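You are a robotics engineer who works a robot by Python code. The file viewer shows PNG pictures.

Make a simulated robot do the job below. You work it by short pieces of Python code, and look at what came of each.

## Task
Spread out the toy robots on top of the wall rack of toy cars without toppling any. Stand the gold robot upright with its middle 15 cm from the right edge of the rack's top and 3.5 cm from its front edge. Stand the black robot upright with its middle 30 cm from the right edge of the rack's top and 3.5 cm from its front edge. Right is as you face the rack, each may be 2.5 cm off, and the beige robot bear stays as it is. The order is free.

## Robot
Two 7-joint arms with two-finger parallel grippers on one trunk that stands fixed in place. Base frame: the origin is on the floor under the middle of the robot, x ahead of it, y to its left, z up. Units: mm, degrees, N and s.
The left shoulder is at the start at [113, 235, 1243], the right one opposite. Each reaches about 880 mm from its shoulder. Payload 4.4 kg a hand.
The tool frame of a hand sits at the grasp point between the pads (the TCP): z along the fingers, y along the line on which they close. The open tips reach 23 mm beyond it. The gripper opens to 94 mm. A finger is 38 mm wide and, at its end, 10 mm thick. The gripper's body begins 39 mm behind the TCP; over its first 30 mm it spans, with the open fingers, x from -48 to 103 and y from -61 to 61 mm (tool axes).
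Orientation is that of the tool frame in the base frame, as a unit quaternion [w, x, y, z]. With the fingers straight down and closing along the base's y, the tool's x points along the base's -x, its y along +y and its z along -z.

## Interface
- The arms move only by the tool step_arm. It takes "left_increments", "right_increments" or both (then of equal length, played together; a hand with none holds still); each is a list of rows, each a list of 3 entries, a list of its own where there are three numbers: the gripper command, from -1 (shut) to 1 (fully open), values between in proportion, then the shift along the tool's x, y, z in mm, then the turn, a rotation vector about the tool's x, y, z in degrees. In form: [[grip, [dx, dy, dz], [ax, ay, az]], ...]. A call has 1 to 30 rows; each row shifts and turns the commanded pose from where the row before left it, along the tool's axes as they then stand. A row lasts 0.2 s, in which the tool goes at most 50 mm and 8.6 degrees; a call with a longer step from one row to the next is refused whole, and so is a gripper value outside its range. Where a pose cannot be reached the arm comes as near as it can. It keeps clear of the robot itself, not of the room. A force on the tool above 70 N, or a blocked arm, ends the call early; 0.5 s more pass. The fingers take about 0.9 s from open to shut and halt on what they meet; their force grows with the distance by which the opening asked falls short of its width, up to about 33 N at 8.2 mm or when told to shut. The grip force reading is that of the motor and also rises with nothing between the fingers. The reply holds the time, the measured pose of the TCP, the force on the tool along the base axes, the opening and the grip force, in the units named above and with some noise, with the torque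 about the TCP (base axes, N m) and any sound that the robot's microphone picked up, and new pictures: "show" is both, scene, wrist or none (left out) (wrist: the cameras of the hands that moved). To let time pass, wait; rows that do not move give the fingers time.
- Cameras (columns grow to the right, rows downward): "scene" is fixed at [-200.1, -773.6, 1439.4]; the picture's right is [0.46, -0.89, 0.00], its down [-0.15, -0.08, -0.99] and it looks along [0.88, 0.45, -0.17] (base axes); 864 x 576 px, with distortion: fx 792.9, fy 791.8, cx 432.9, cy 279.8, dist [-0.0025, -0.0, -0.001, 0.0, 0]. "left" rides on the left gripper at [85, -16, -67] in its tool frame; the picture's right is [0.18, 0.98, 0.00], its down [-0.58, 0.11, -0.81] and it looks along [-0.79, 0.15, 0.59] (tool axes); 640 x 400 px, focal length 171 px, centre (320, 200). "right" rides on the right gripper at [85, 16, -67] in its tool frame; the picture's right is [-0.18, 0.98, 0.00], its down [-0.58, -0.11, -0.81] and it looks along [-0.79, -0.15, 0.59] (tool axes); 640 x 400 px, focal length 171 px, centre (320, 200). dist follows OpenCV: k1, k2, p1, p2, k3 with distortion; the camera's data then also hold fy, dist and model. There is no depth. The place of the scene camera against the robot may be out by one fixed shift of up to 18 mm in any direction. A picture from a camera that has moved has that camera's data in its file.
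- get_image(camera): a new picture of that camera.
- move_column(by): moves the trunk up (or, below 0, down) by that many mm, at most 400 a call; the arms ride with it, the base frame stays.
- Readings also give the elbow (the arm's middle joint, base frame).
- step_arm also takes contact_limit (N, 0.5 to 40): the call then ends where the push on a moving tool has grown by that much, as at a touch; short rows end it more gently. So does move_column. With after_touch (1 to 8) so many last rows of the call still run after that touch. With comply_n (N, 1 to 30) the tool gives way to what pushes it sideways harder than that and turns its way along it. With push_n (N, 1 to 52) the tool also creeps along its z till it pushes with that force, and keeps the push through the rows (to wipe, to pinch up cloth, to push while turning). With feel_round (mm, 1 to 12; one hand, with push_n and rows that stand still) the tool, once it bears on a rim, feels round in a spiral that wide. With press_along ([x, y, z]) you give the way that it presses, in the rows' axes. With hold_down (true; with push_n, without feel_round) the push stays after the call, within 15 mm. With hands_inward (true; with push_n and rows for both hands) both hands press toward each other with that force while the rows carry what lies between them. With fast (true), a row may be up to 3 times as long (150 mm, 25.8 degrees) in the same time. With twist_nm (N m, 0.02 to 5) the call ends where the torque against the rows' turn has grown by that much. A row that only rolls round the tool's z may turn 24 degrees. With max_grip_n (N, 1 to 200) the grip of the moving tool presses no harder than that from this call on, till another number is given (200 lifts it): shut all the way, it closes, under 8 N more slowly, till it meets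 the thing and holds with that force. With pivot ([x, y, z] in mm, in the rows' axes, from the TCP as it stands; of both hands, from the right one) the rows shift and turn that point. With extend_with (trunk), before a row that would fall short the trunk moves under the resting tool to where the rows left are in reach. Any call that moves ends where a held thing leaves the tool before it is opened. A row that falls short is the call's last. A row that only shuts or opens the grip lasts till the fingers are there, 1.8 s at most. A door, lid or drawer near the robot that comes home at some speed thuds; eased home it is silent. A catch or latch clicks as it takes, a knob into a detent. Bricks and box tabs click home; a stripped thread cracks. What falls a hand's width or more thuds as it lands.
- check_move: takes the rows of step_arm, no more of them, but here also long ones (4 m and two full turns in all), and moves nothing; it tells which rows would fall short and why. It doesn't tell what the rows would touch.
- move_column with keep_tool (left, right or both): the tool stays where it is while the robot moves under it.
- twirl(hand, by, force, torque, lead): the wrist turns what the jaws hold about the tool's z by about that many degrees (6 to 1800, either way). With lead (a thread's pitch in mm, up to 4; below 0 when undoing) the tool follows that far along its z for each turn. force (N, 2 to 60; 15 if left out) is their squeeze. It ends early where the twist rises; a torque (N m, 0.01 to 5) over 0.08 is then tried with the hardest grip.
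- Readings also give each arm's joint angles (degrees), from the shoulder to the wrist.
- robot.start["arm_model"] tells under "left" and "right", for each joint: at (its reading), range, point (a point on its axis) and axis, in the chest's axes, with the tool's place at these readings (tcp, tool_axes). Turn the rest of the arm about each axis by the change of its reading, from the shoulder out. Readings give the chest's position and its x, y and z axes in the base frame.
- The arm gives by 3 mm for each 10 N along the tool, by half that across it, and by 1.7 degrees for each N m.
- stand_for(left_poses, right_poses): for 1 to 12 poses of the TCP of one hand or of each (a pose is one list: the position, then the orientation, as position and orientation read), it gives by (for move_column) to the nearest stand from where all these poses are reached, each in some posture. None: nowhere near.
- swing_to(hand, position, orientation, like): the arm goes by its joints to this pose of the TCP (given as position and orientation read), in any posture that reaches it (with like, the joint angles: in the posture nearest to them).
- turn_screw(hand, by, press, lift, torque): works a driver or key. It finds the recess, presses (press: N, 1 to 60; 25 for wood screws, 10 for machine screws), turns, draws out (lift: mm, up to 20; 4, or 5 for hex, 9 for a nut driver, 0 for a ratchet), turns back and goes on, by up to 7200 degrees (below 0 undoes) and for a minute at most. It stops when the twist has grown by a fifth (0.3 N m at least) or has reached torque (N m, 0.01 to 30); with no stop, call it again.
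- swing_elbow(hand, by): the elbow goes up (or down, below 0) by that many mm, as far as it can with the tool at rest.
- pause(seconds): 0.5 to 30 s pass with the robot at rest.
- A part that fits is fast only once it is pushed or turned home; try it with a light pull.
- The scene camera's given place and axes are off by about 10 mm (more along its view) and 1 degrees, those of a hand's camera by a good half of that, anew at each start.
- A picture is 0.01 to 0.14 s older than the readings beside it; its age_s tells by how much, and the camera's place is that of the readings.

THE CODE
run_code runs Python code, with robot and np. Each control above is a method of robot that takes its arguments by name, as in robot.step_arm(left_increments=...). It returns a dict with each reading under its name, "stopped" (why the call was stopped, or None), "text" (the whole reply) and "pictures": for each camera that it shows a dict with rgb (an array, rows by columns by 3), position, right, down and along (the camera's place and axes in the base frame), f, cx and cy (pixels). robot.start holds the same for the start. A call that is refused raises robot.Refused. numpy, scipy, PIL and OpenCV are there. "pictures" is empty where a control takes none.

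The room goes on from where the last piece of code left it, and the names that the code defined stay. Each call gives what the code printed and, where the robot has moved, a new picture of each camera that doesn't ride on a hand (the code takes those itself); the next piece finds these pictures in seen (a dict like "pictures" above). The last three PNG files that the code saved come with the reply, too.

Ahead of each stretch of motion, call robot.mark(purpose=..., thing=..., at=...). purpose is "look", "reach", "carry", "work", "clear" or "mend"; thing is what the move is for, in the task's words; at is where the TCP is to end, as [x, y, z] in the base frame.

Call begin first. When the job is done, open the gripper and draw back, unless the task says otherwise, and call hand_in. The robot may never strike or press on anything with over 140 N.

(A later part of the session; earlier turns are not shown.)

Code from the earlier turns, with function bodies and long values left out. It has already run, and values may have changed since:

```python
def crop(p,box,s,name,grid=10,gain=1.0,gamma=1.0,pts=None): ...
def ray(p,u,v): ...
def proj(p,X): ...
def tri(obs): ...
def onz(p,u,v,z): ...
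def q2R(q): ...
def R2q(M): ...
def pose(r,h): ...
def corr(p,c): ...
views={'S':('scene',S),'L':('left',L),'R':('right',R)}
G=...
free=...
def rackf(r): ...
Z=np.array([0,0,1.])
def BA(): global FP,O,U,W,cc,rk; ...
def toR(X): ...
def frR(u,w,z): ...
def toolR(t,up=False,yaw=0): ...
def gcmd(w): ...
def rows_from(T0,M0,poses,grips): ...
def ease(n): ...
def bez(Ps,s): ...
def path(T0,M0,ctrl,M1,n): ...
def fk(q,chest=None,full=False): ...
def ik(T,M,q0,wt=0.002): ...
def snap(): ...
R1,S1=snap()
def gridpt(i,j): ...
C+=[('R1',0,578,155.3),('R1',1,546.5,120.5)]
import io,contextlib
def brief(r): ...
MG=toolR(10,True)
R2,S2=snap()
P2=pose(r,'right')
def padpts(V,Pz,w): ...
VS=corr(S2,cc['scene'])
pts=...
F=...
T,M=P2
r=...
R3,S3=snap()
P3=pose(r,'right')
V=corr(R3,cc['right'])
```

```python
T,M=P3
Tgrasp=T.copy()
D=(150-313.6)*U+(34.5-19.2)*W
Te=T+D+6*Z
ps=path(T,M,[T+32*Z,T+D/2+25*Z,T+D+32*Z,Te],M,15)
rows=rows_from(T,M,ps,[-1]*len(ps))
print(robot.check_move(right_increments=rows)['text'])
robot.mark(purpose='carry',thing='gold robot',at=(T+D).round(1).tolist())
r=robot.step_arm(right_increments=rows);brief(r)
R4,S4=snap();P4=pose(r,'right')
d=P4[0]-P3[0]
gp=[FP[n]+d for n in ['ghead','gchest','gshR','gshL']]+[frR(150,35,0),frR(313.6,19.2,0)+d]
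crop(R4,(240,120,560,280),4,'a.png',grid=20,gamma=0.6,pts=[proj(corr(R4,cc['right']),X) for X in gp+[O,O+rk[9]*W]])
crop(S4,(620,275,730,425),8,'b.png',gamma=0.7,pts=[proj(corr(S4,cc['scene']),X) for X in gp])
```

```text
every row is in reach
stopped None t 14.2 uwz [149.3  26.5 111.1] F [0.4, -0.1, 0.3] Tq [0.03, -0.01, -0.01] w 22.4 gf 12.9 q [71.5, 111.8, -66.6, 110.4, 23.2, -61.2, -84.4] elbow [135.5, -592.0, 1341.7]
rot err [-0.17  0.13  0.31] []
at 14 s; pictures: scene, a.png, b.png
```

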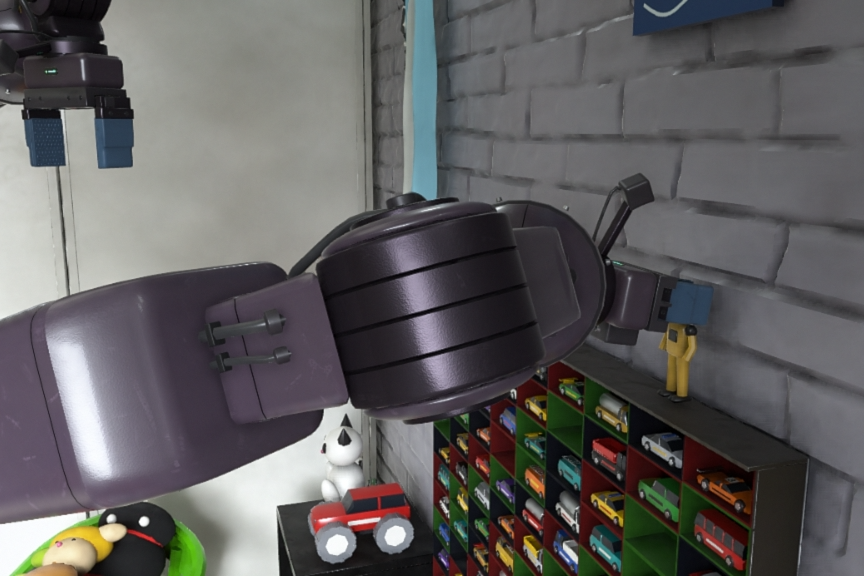

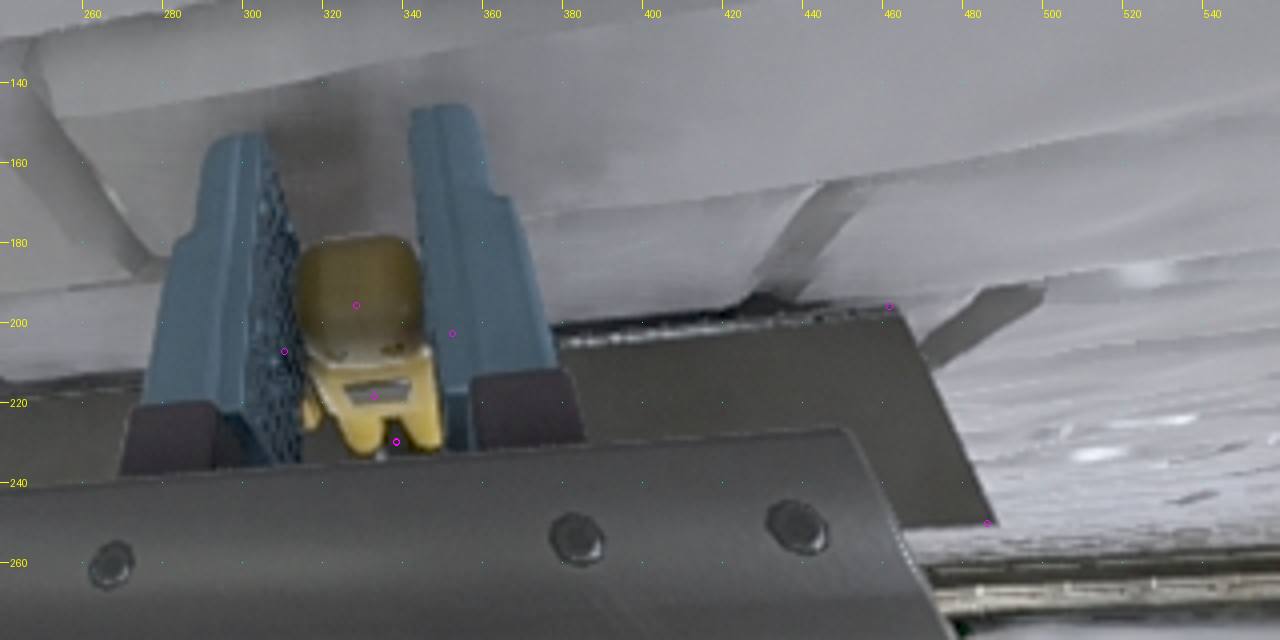

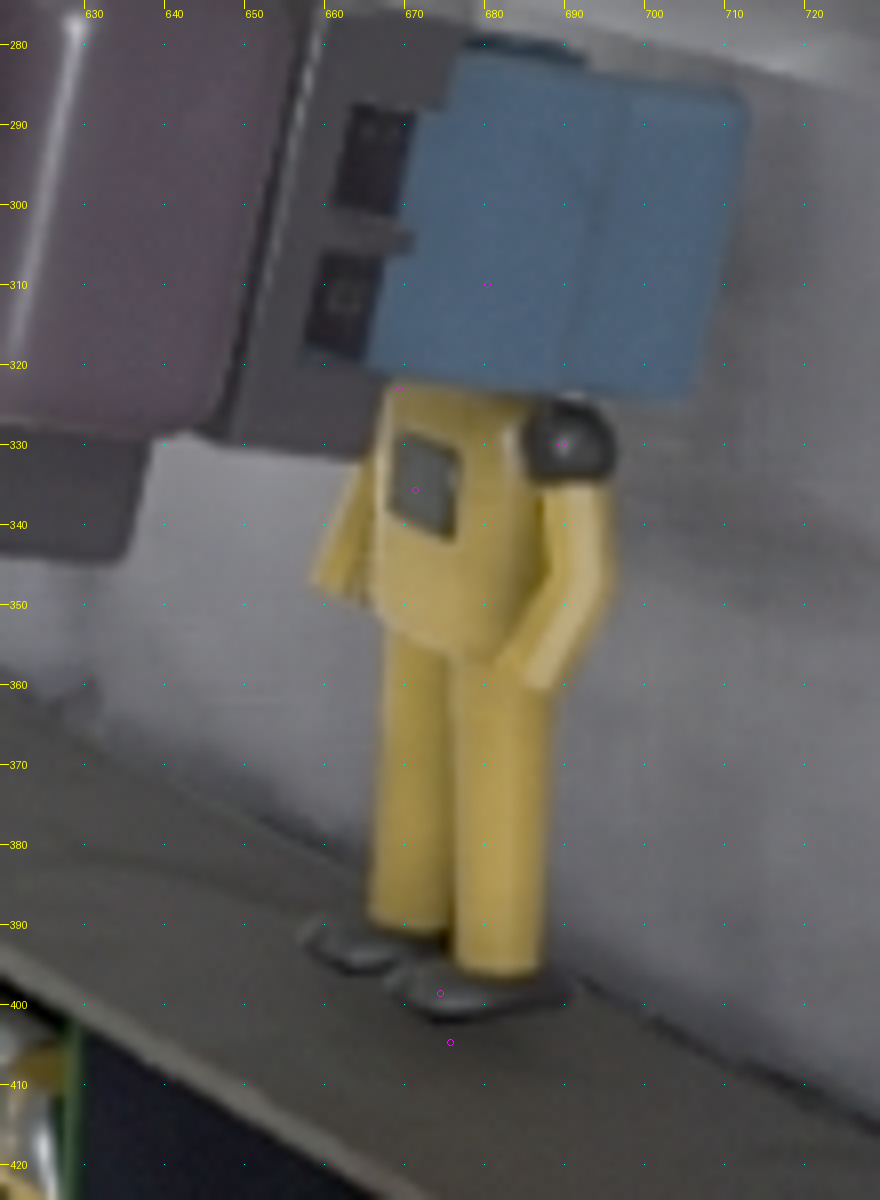

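```python
T,M=P4
dn=M.T@(-Z)
rows=[[-1,(dn*2+M.T@(0.5*W-0.5*U)).tolist(),[0,0,0]]]*2+[[-1,(dn*s).tolist(),[0,0,0]] for s in (1,.8,.6,.6,.5,.5)]
r=robot.step_arm(right_increments=rows,contact_limit=2.0);brief(r)
R5,S5=snap();P5=pose(r,'right')
d=P5[0]-P3[0]
gp=[FP[n]+d for n in ['ghead','gchest','gshR','gshL']]+[frR(150,35,0),frR(313.6,19.2,0)+d]
crop(R5,(240,120,420,260),7,'a.png',gamma=0.6)
crop(S5,(620,275,730,425),8,'b.png',gamma=0.7,pts=[proj(corr(S5,cc['scene']),X) for X in gp])
```

```text
stopped stopped in row 8 (right hand): the force on the tool changed by as much as was asked; the commanded pose now lies on the row's line, as far along as the tool got t 16.3 uwz [149.1  28.7 104.3] F [-0.4, 0.3, 0.7] Tq [-0.04, 0.01, -0.03] w 22.4 gf 12.6 q [70.8, 111.6, -66.9, 110.4, 22.3, -61.0, -83.4] elbow [136.1, -596.8, 1340.7]
rot err [-0.29  0.08  0.22] ["stopped in row 8 (right hand): the force on the tool changed by as much as was asked; the commanded pose now lies on the row's line, as far along as the tool got"]
at 16 s; pictures: scene, a.png, b.png
```

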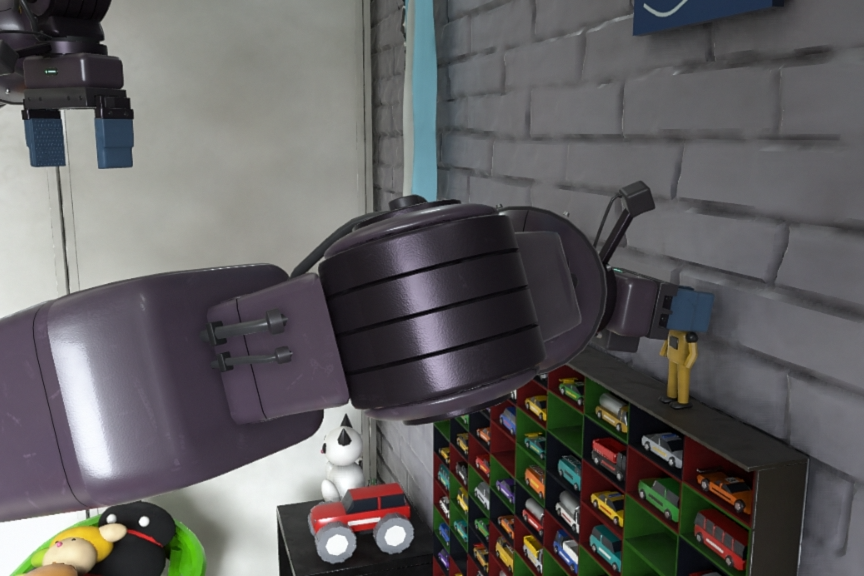

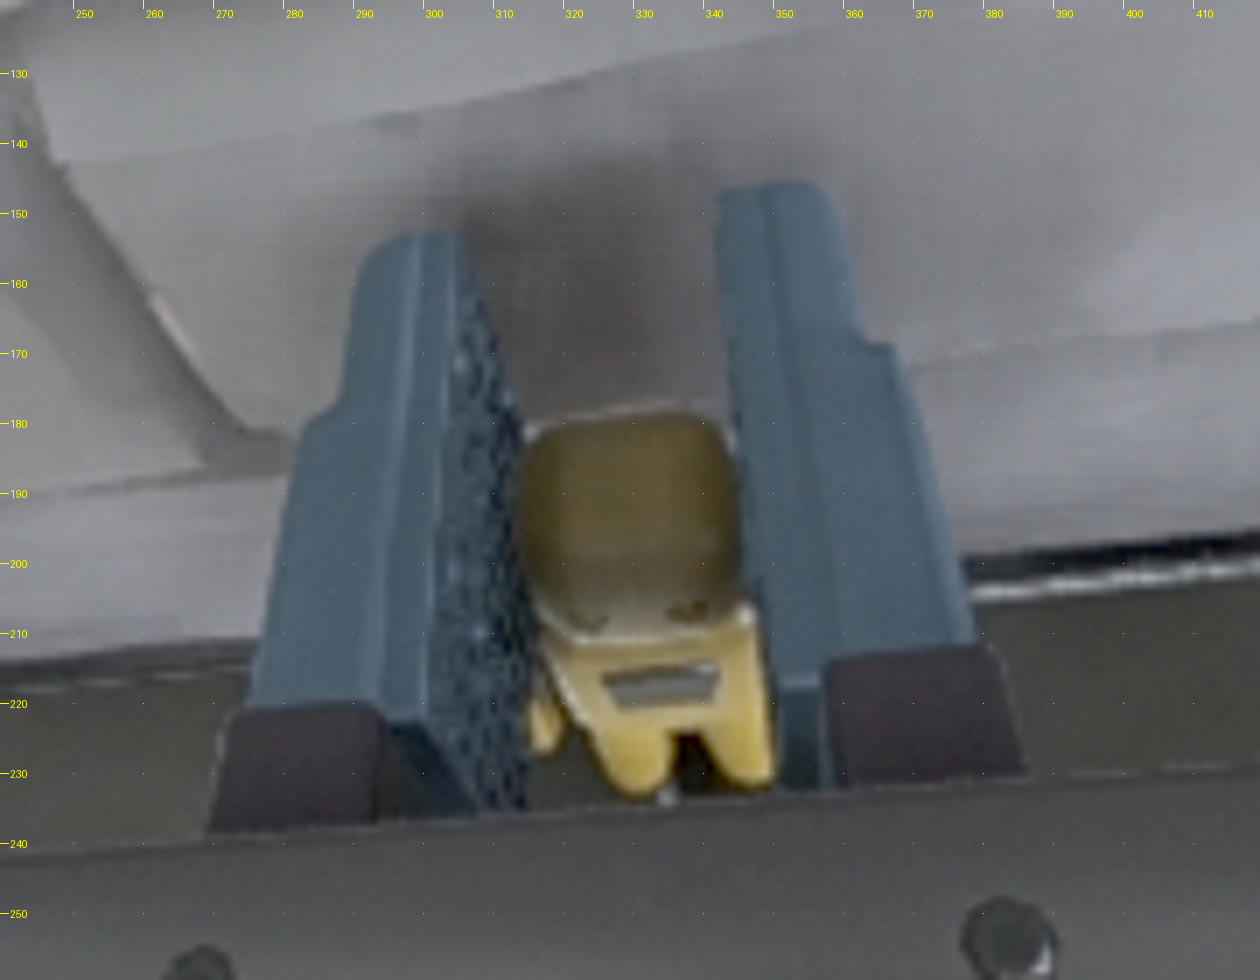

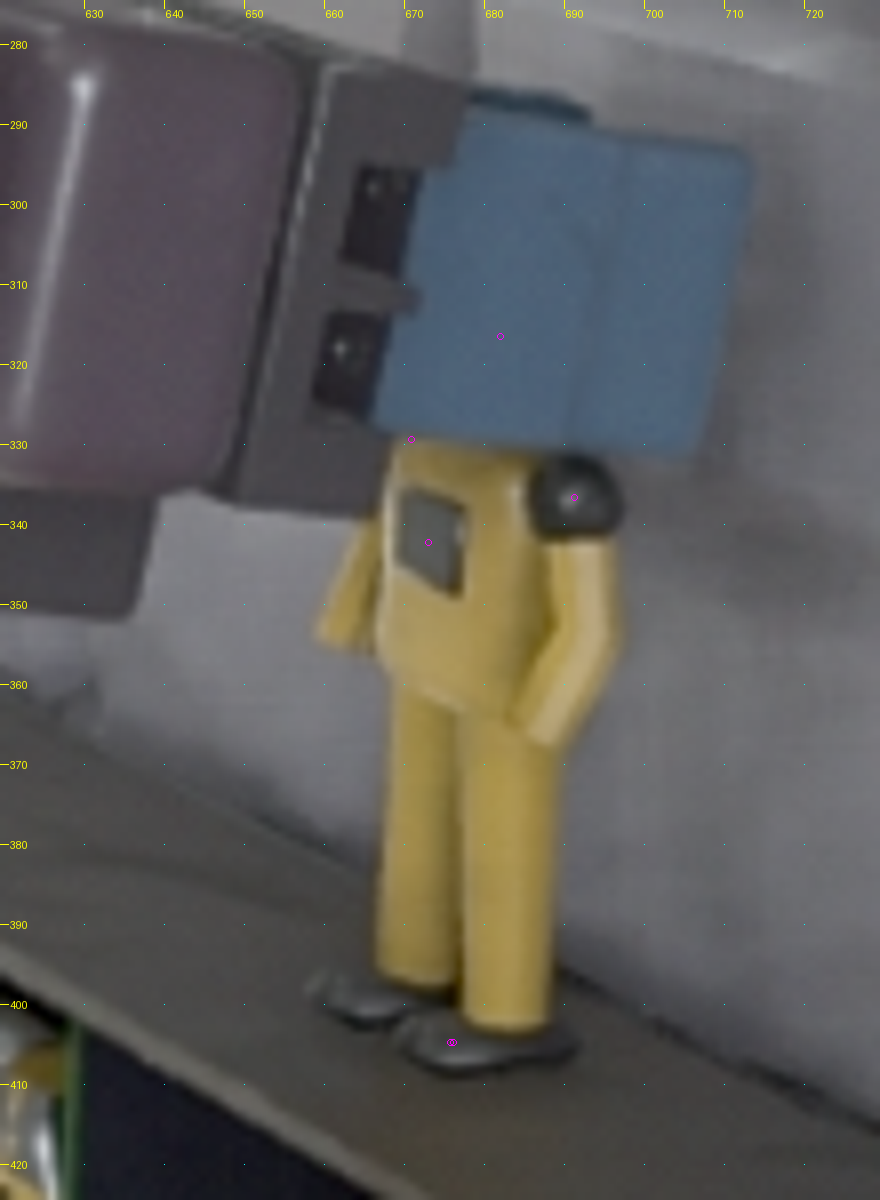

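```python
T,M=P5
Tc=frR(160,-32,128)
ps=path(T,M,[T-35*W+10*Z,Tc],MG,5)
z3=[0,0,0]
rows=[[gcmd(30),z3,z3],[gcmd(54),z3,z3]]+rows_from(T,M,ps,[gcmd(54)]*5)
robot.mark(purpose='clear',thing='gold robot',at=Tc.round(1).tolist())
r=robot.step_arm(right_increments=rows);brief(r)
R6,S6=snap();P6=pose(r,'right')
if r['stopped'] is None:
    T,M=P6
    Tb=frR(447.7,-35,151)
    ps=path(T,M,[frR(260,-55,145),frR(440,-65,155),Tb],MG,12)
    rows=rows_from(T,M,ps,[gcmd(54)]*12)
    c=robot.check_move(right_increments=rows)['text'];print(c)
    if 'every row' in c:
        robot.mark(purpose='reach',thing='black robot',at=Tb.round(1).tolist())
        r=robot.step_arm(right_increments=rows);brief(r)
        R7,S7=snap();P7=pose(r,'right')
        crop(R7,(230,70,410,250),7,'b.png',gamma=0.55,pts=[proj(corr(R7,cc['right']),X) for X in FP.values()])
crop(R6,(240,100,560,260),4,'a.png',grid=20,gamma=0.6,pts=[proj(corr(R6,cc['right']),X) for X in gp+[O,O+rk[9]*W]])
```

```text
stopped None t 18.9 uwz [159.7 -33.5 127.3] F [0.8, 0.3, 0.4] Tq [0.02, -0.01, 0.02] w 54.5 gf 0.0 q [72.3, 115.8, -63.5, 121.2, 26.1, -68.9, -84.0] elbow [112.5, -592.6, 1353.3]
rot err [-0.29  0.08  0.22] []
every row is in reach
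stopped None t 21.6 uwz [447.2 -35.6 151.5] F [-0.8, 0.9, 0.3] Tq [0.02, 0.01, 0.01] w 54.5 gf 0.1 q [88.9, 68.6, -61.9, 94.9, 17.5, -93.4, -98.3] elbow [382.5, -499.7, 1279.3]
rot err [ 0.02 -0.08 -0.05] []
at 22 s; pictures: scene, b.png, a.png
```

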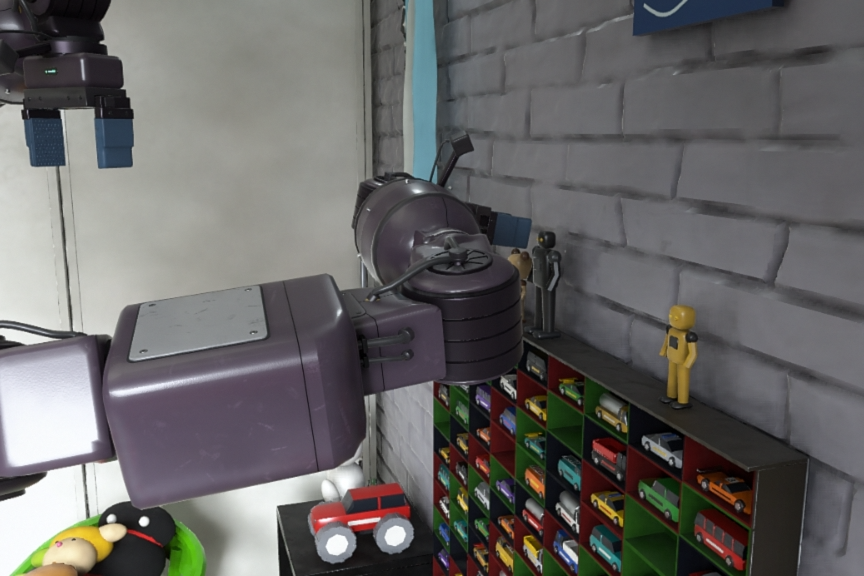

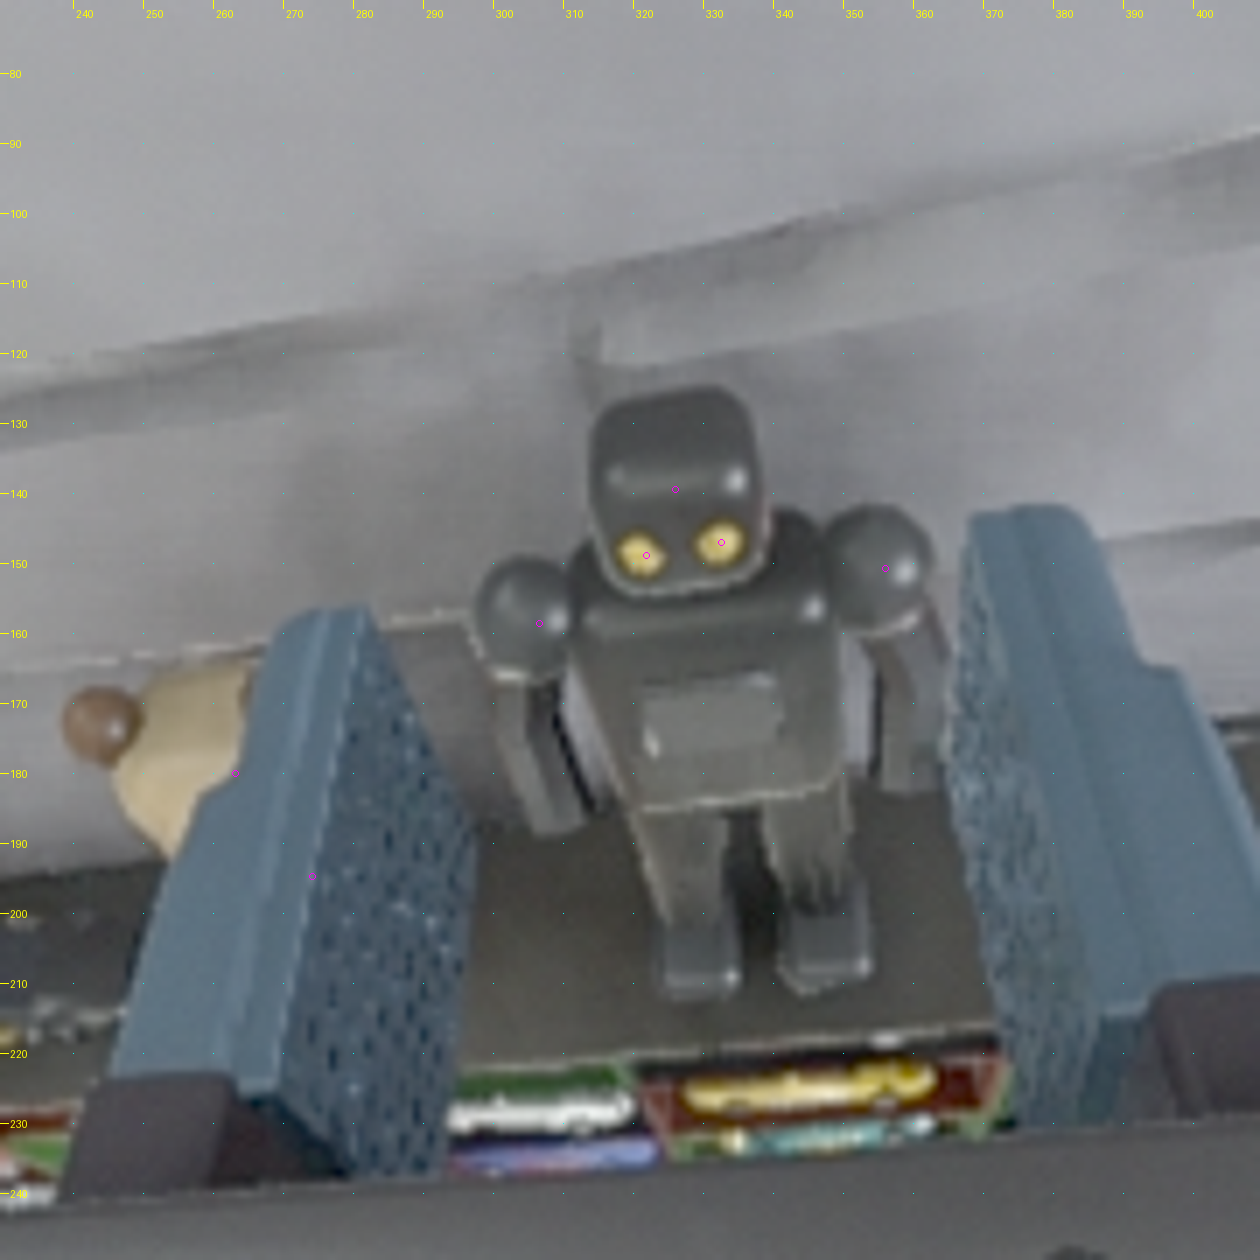

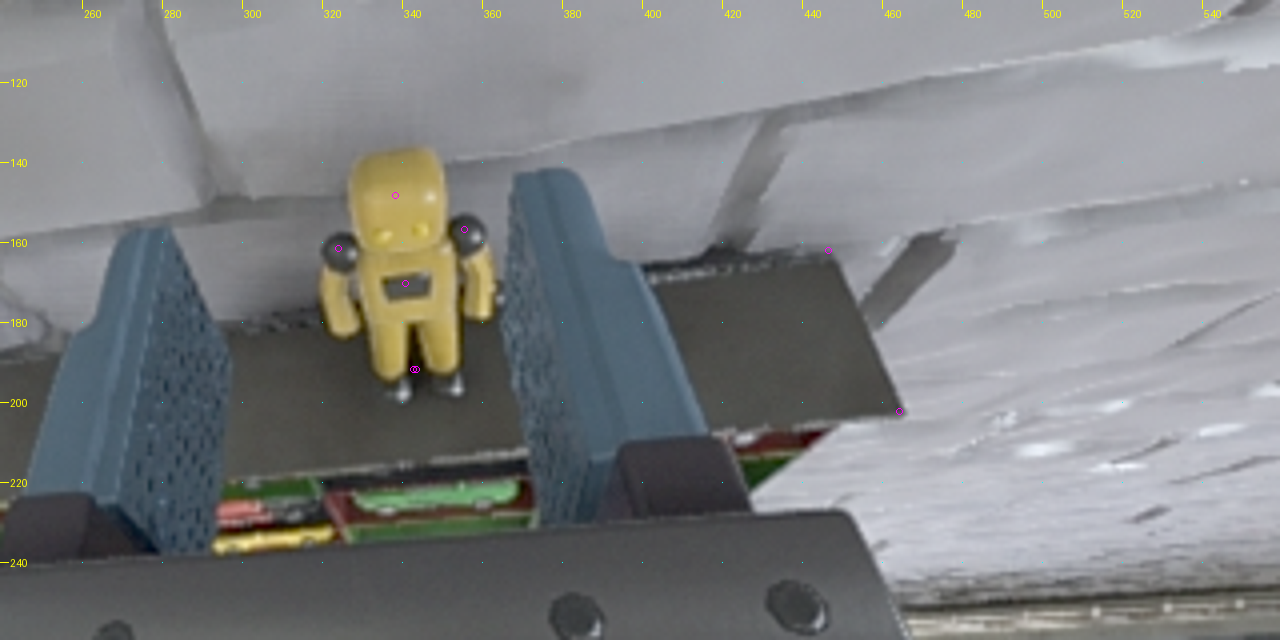

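```python
views['R7']=('right',R7);views['R6']=('right',R6)
free['bhead'].append(('R7',326,139.7));free['beyeR'].append(('R7',332.3,147));free['beyeL'].append(('R7',321,148.7));free['bshR'].append(('R7',355,150.6));free['bshL'].append(('R7',304.8,157.7))
C+=[('R6',0,465.5,203),('R6',1,448.3,163)]
with contextlib.redirect_stdout(io.StringIO()) as f: BA()
print('\n'.join(l for l in f.getvalue().split('\n') if l.startswith(('b','rack'))))
T,M=P7
Tg=FP['bhead']-MG@np.array([-12,0.3,9.5]);print(toR(Tg))
ps=path(T,M,[Tg-25*W+4*Z,Tg],MG,7)
rows=rows_from(T,M,ps,[gcmd(44)]*7)
c=robot.check_move(right_increments=rows)['text'];print(c)
assert 'every row' in c
robot.mark(purpose='reach',thing='black robot',at=Tg.round(1).tolist())
r=robot.step_arm(right_increments=rows);brief(r)
R8,S8=snap();P8=pose(r,'right')
V=corr(R8,cc['right'])
crop(R8,(240,120,420,260),7,'a.png',gamma=0.55,pts=[proj(V,X) for X in FP.values()]+padpts(V,P8,r['right_grip_width']))
VS=corr(S8,cc['scene']);T,M=P8
pts=[proj(VS,T+M@[sx*18,y,22.5]) for sx in(-1,1) for y in (22,31)]+[proj(VS,FP['bhead']),proj(VS,FP['bshR'])]
crop(S8,(495,200,605,345),8,'b.png',gamma=0.7,pts=pts)
for n in ['bhead','bshR','bshL']: print(n,(M.T@(FP[n]-T)).round(1))
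```

```text
rack [ 458.6 -725.1 1157.5   45.     3.    10.2    2.2   96.7   55.2   62.8   18.    22.6] [0.7 1.  0.8 0.1 0.6 0.6 0.6 0.2 0.2 0.8 0.3 0.6]
bhead [ 797.1 -429.5 1289.9] uwz [448.4  30.6 132.5] [1.  0.6 0.7]
beyeR [ 786.3 -426.1 1290.2] uwz [443.2  20.6 132.7] [0.9 0.6 0.7]
beyeL [ 793.2 -419.  1290.2] uwz [453.1  20.4 132.7] [1.  0.6 0.6]
bshR [ 777.9 -447.4 1270.4] uwz [422.1  29.6 113. ] [1.  0.6 0.8]
bearchest [ 851.9 -365.7 1211. ] uwz [532.2  24.3  53.5] [3.5 1.2 1.8]
bshL [ 814.3 -411.8 1269.9] uwz [473.1  30.2 112.5] [1.7 0.8 1.3]
bearhead [ 858.6 -368.6 1239.2] uwz [535.   31.1  81.8] [4.  1.3 1.8]
[448.7  23.3 146. ]
every row is in reach
stopped None t 23.3 uwz [448.   24.6 144.3] F [-0.6, 0.2, -1.0] Tq [-0.01, 0.0, 0.0] w 43.3 gf 0.0 q [88.4, 66.8, -62.3, 83.7, 16.5, -83.9, -100.4] elbow [386.4, -489.7, 1272.8]
rot err [ 0.02 -0.08 -0.05] []
bhead [-10.6  -0.4   8. ]
bshR [-30.   25.8  10.4]
bshL [-30.4 -25.1  11. ]
at 23 s; pictures: scene, a.png, b.png
```

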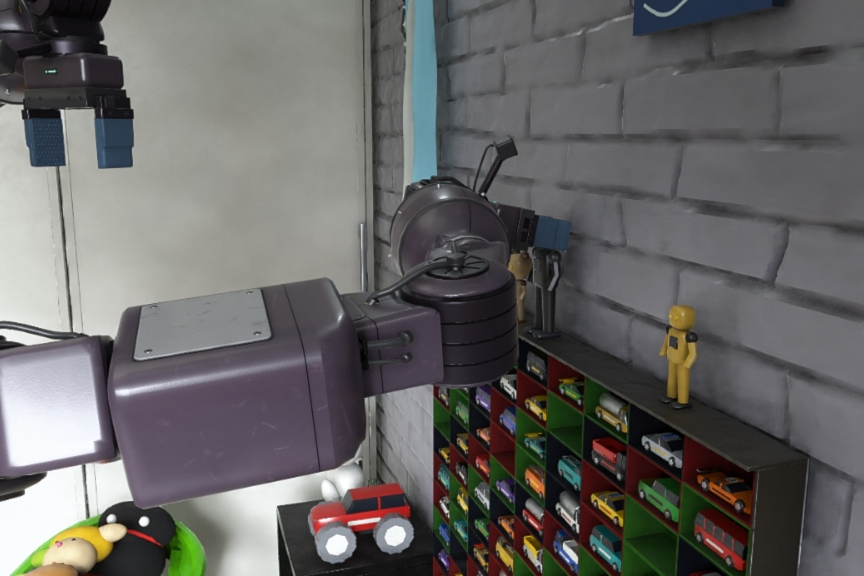

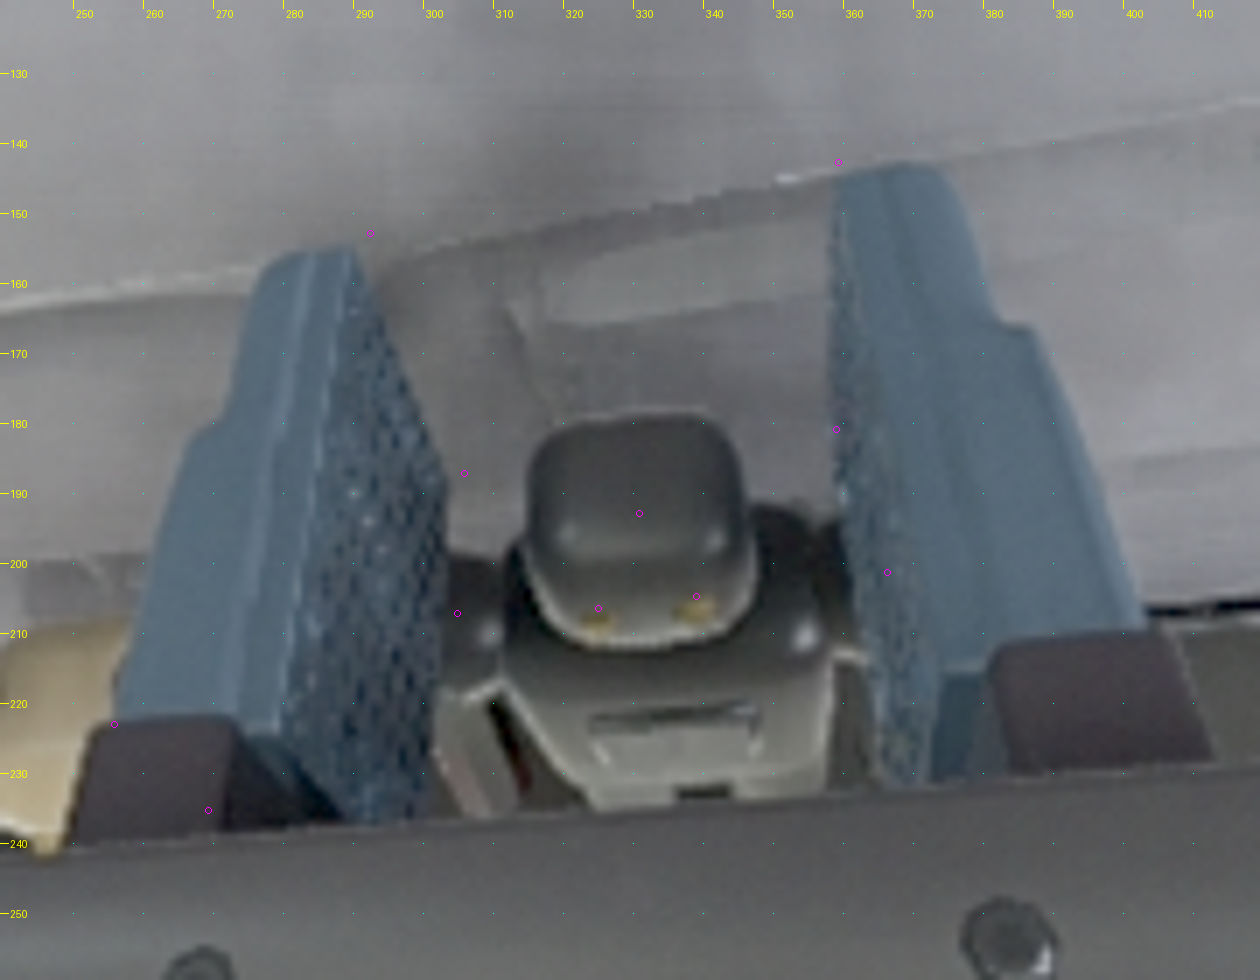

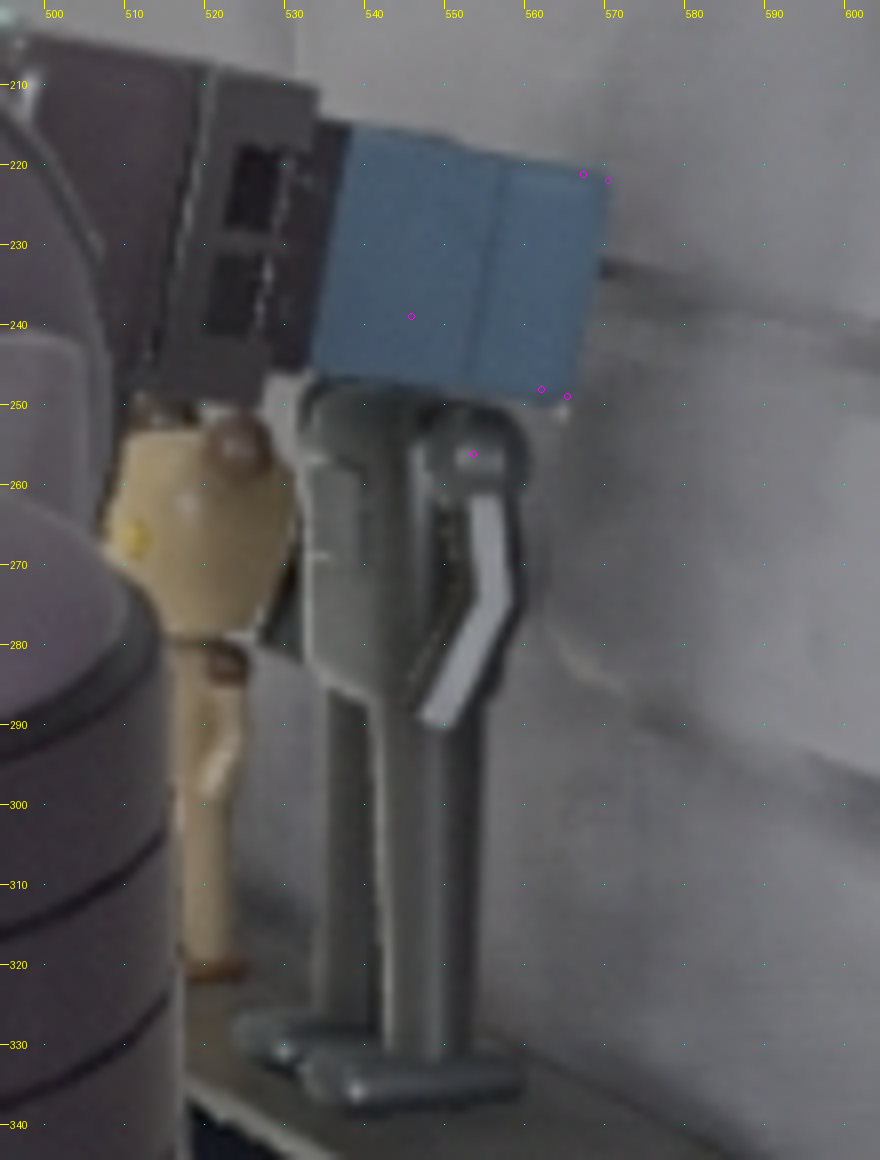

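```python
r=robot.step_arm(right_increments=[[gcmd(32),[0,.7,0],z3],[-1,z3,z3],[-1,z3,z3]],max_grip_n=16);brief(r)
R9,S9=snap();P9=pose(r,'right')
crop(R9,(240,120,420,260),7,'a.png',gamma=0.55)
crop(S9,(495,200,605,345),8,'b.png',gamma=0.7)
print(np.mean([toR(robot.get_image(camera='right').get('right_position',P9[0])) for _ in range(3)],0))
```

```text
stopped None t 25.2 uwz [447.6  22.2 144.7] F [-0.4, 0.0, -0.7] Tq [0.0, 0.03, -0.01] w 22.4 gf 16.1 q [88.2, 67.3, -62.1, 84.3, 16.6, -83.5, -100.5] elbow [385.2, -495.2, 1272.6]
rot err [ 0.38 -0.08 -0.08] []
[447.6  22.2 144.7]
at 25 s; pictures: scene, a.png, b.png
```

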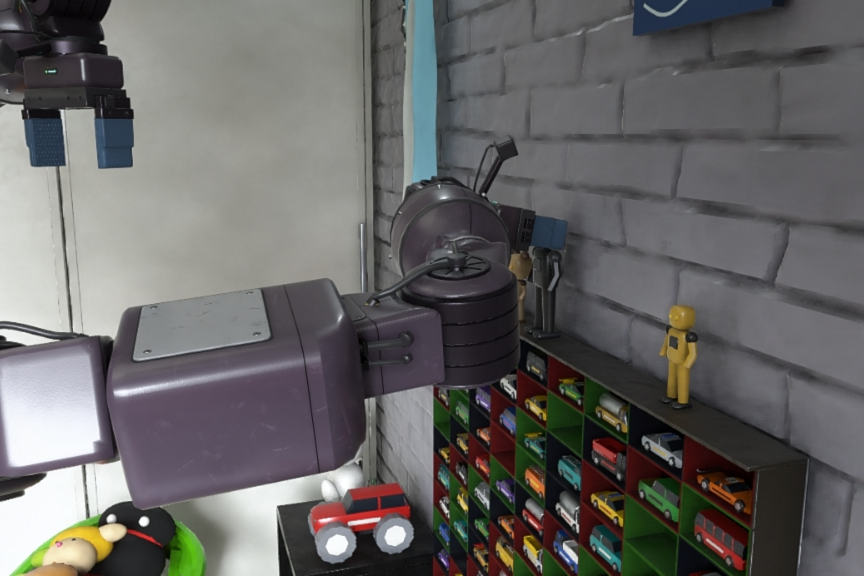

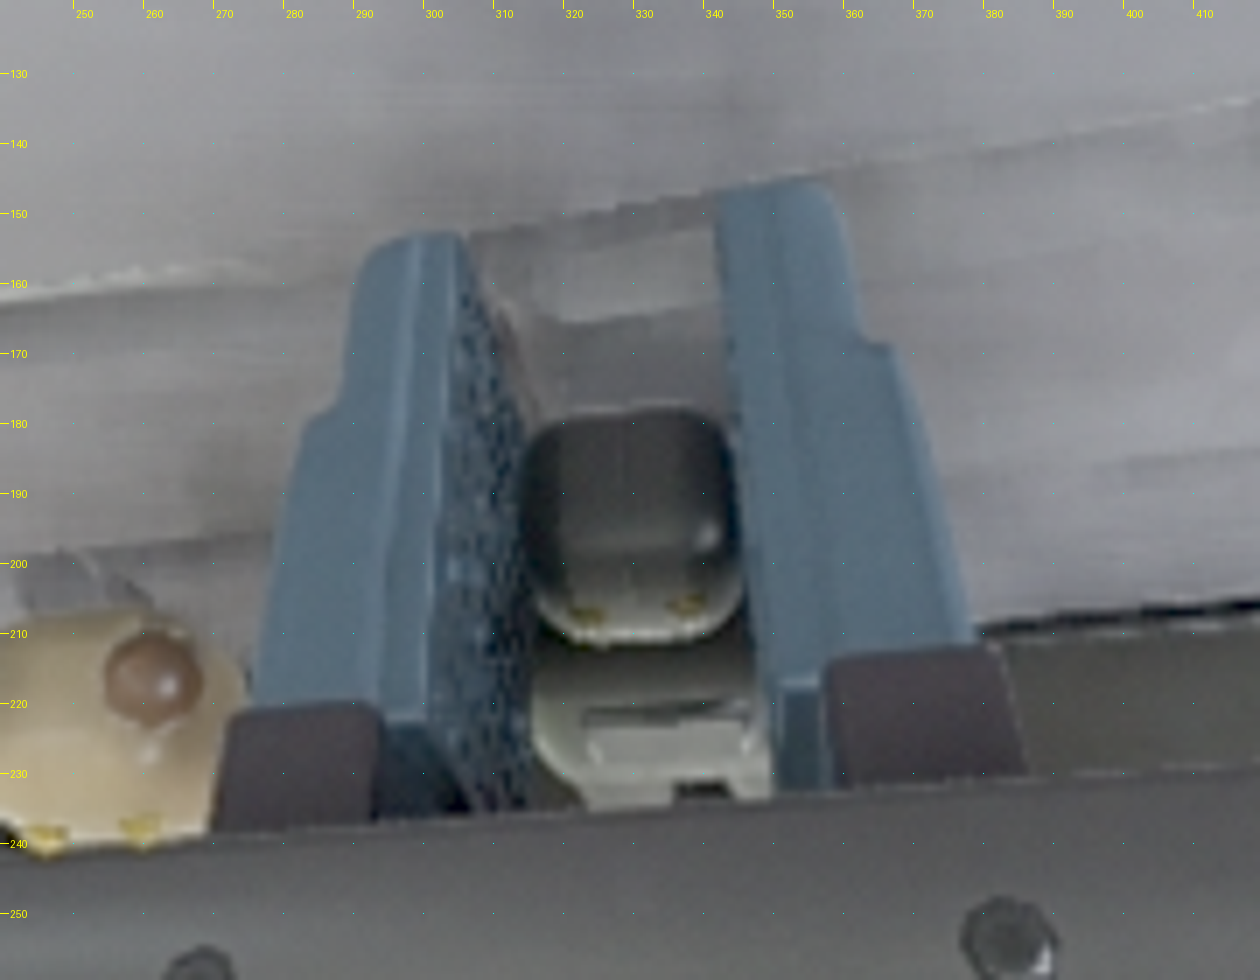

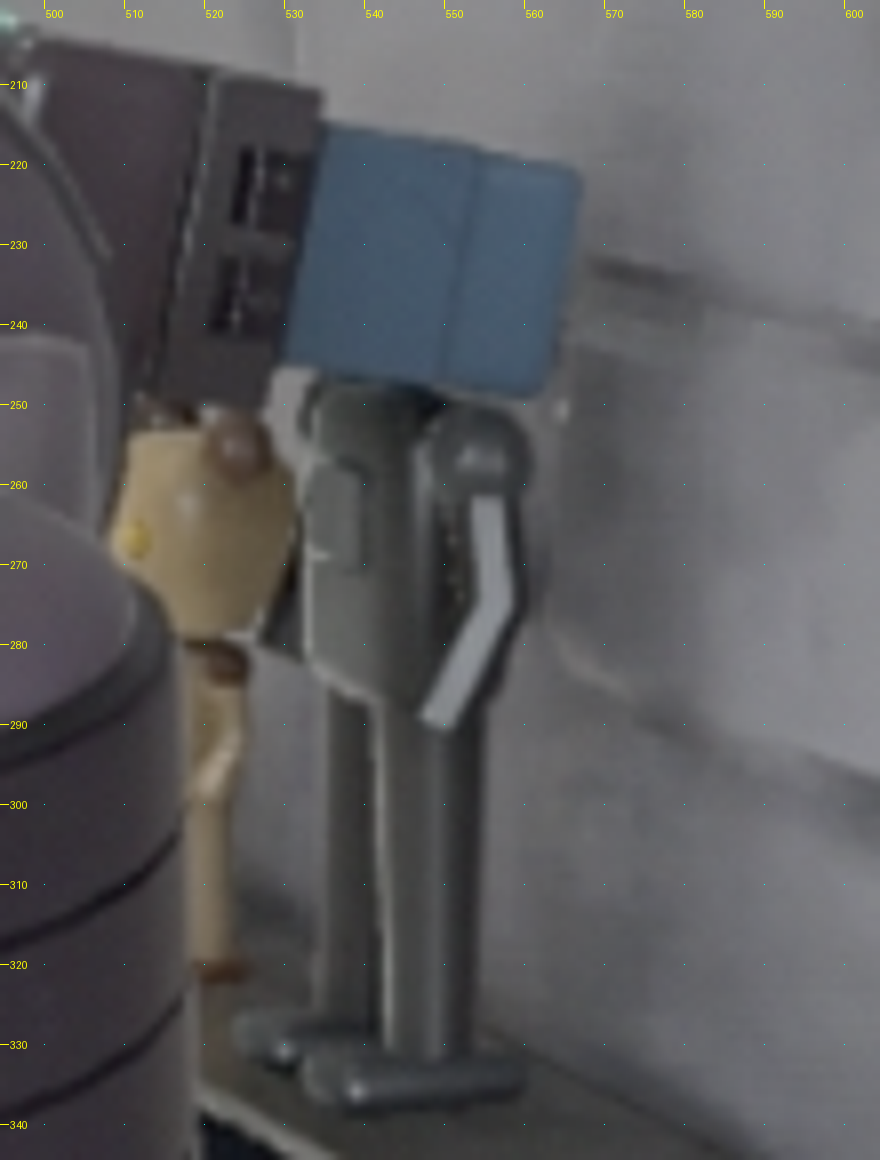

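```python
T,M=P9
D=(300-448.0)*U+(35-30.0)*W
Te=T+D+6*Z
ps=path(T,M,[T+32*Z,T+D/2+25*Z,T+D+32*Z,Te],M,14)
rows=rows_from(T,M,ps,[-1]*len(ps))
c=robot.check_move(right_increments=rows)['text'];print(c);assert 'every row' in c
robot.mark(purpose='carry',thing='black robot',at=(T+D).round(1).tolist())
r=robot.step_arm(right_increments=rows);brief(r)
R10,S10=snap();P10=pose(r,'right')
d=P10[0]-P9[0]
bp=[FP[n]+d for n in ['bhead','bshR','bshL']]+[frR(300,35,0),frR(448,30,0)+d]
crop(R10,(240,120,420,260),7,'a.png',gamma=0.55)
crop(S10,(555,215,665,380),8,'b.png',gamma=0.7,pts=[proj(corr(S10,cc['scene']),X) for X in bp])
```

```text
every row is in reach
stopped None t 28.5 uwz [300.   28.1 149.4] F [0.4, -0.7, -1.2] Tq [0.01, 0.0, 0.02] w 22.4 gf 16.0 q [80.8, 89.5, -60.0, 100.6, 23.5, -77.3, -97.6] elbow [267.5, -575.9, 1302.3]
rot err [ 0.49 -0.18 -0.05] []
at 29 s; pictures: scene, a.png, b.png
```

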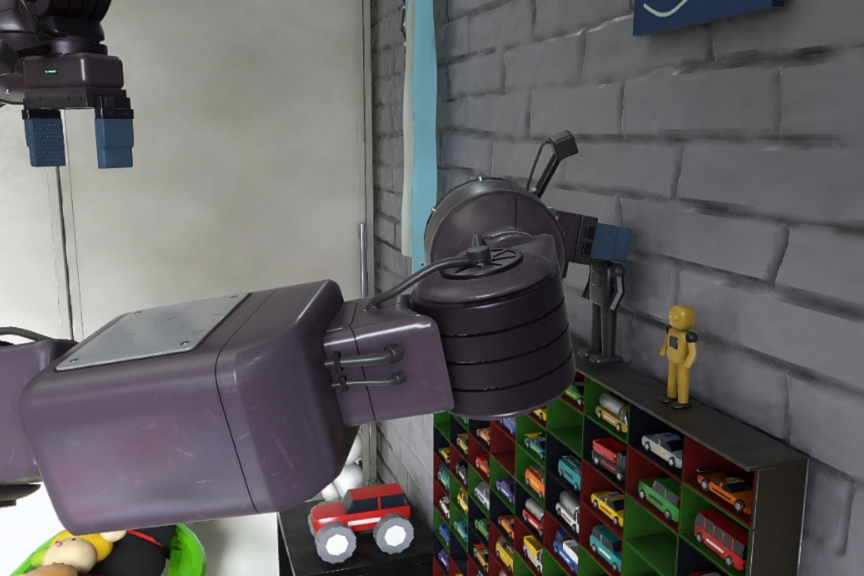

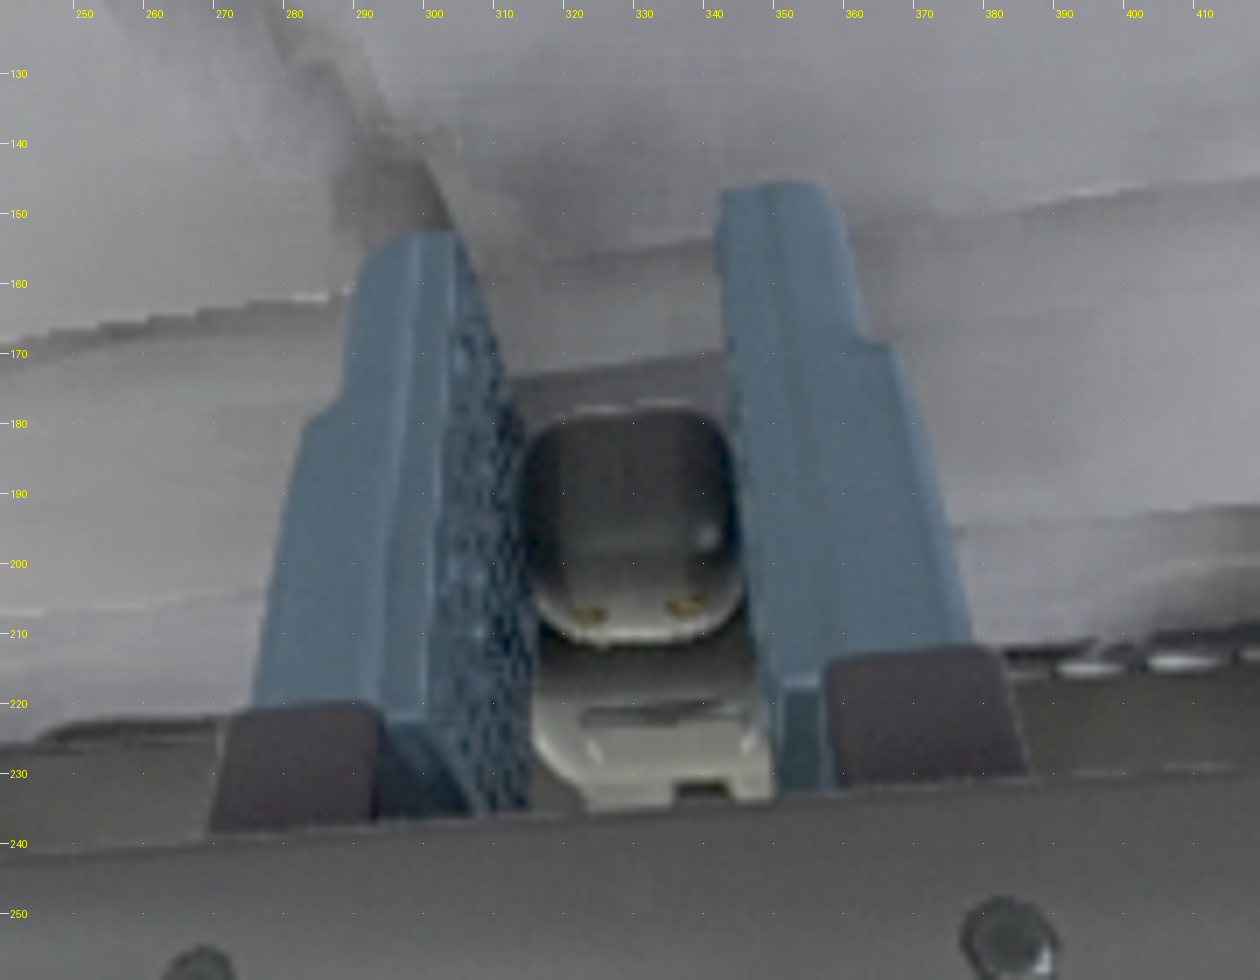

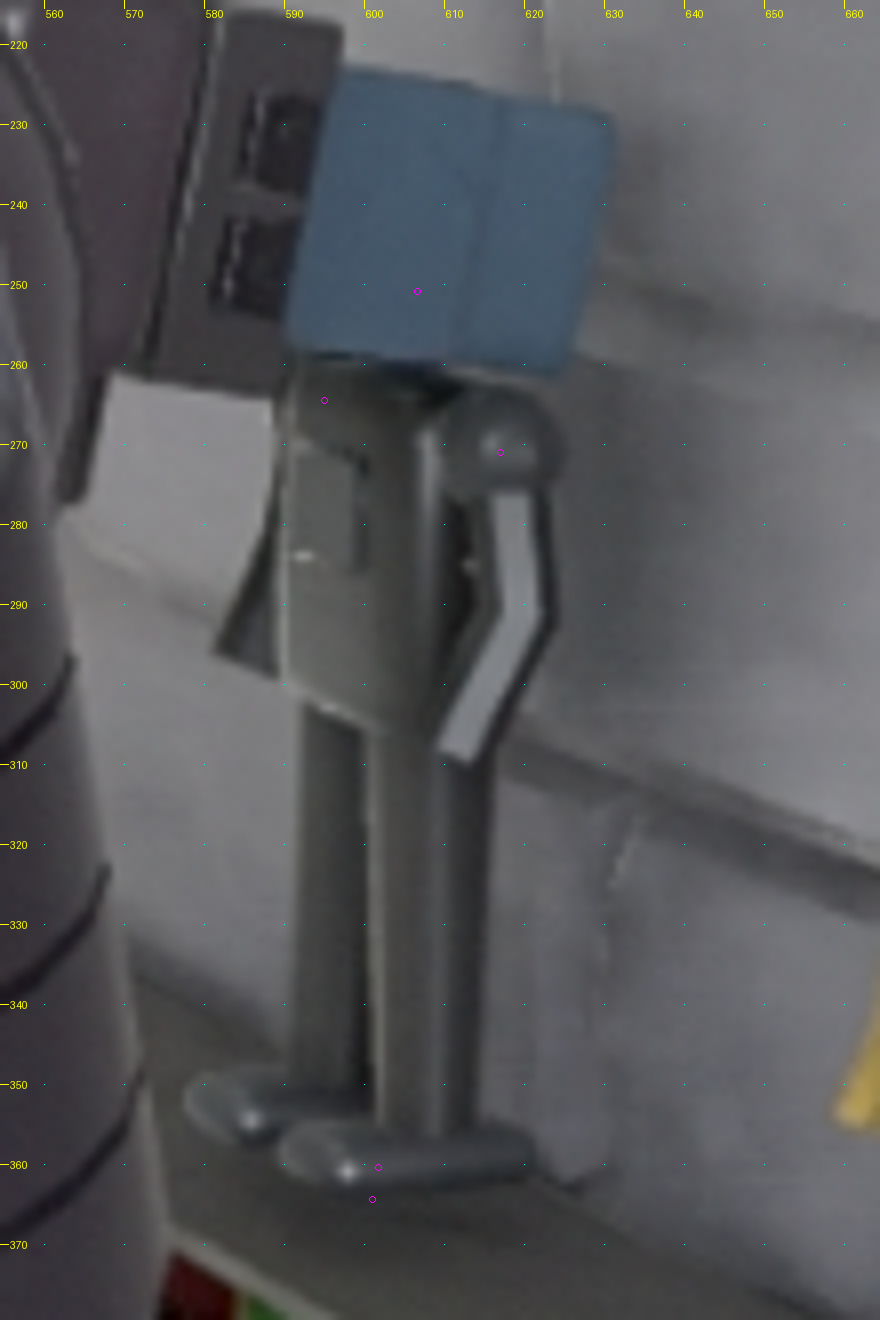

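```python
T,M=P10
dn=M.T@(-Z)
rows=[[-1,(dn*s).tolist(),z3] for s in (2,1.7,1,.8,.6,.6,.5,.5)]
r=robot.step_arm(right_increments=rows,contact_limit=2.5);brief(r)
R11,S11=snap();P11=pose(r,'right')
d=P11[0]-P9[0]
bp=[FP[n]+d for n in ['bhead','bshR','bshL']]+[frR(300,35,0),frR(448,30,0)+d]
crop(S11,(555,215,665,380),8,'b.png',gamma=0.7,pts=[proj(corr(S11,cc['scene']),X) for X in bp])
```

```text
stopped stopped in row 8 (right hand): the force on the tool changed by as much as was asked; the commanded pose now lies on the row's line, as far along as the tool got t 30.8 uwz [300.5  29.5 144.2] F [-0.2, -1.4, -0.5] Tq [-0.02, -0.01, 0.0] w 22.4 gf 16.3 q [80.1, 89.5, -60.2, 100.8, 23.0, -77.1, -96.9] elbow [267.0, -574.6, 1298.5]
rot err [ 0.48 -0.12 -0.2 ] ["stopped in row 8 (right hand): the force on the tool changed by as much as was asked; the commanded pose now lies on the row's line, as far along as the tool got"]
at 31 s; pictures: scene, b.png
```

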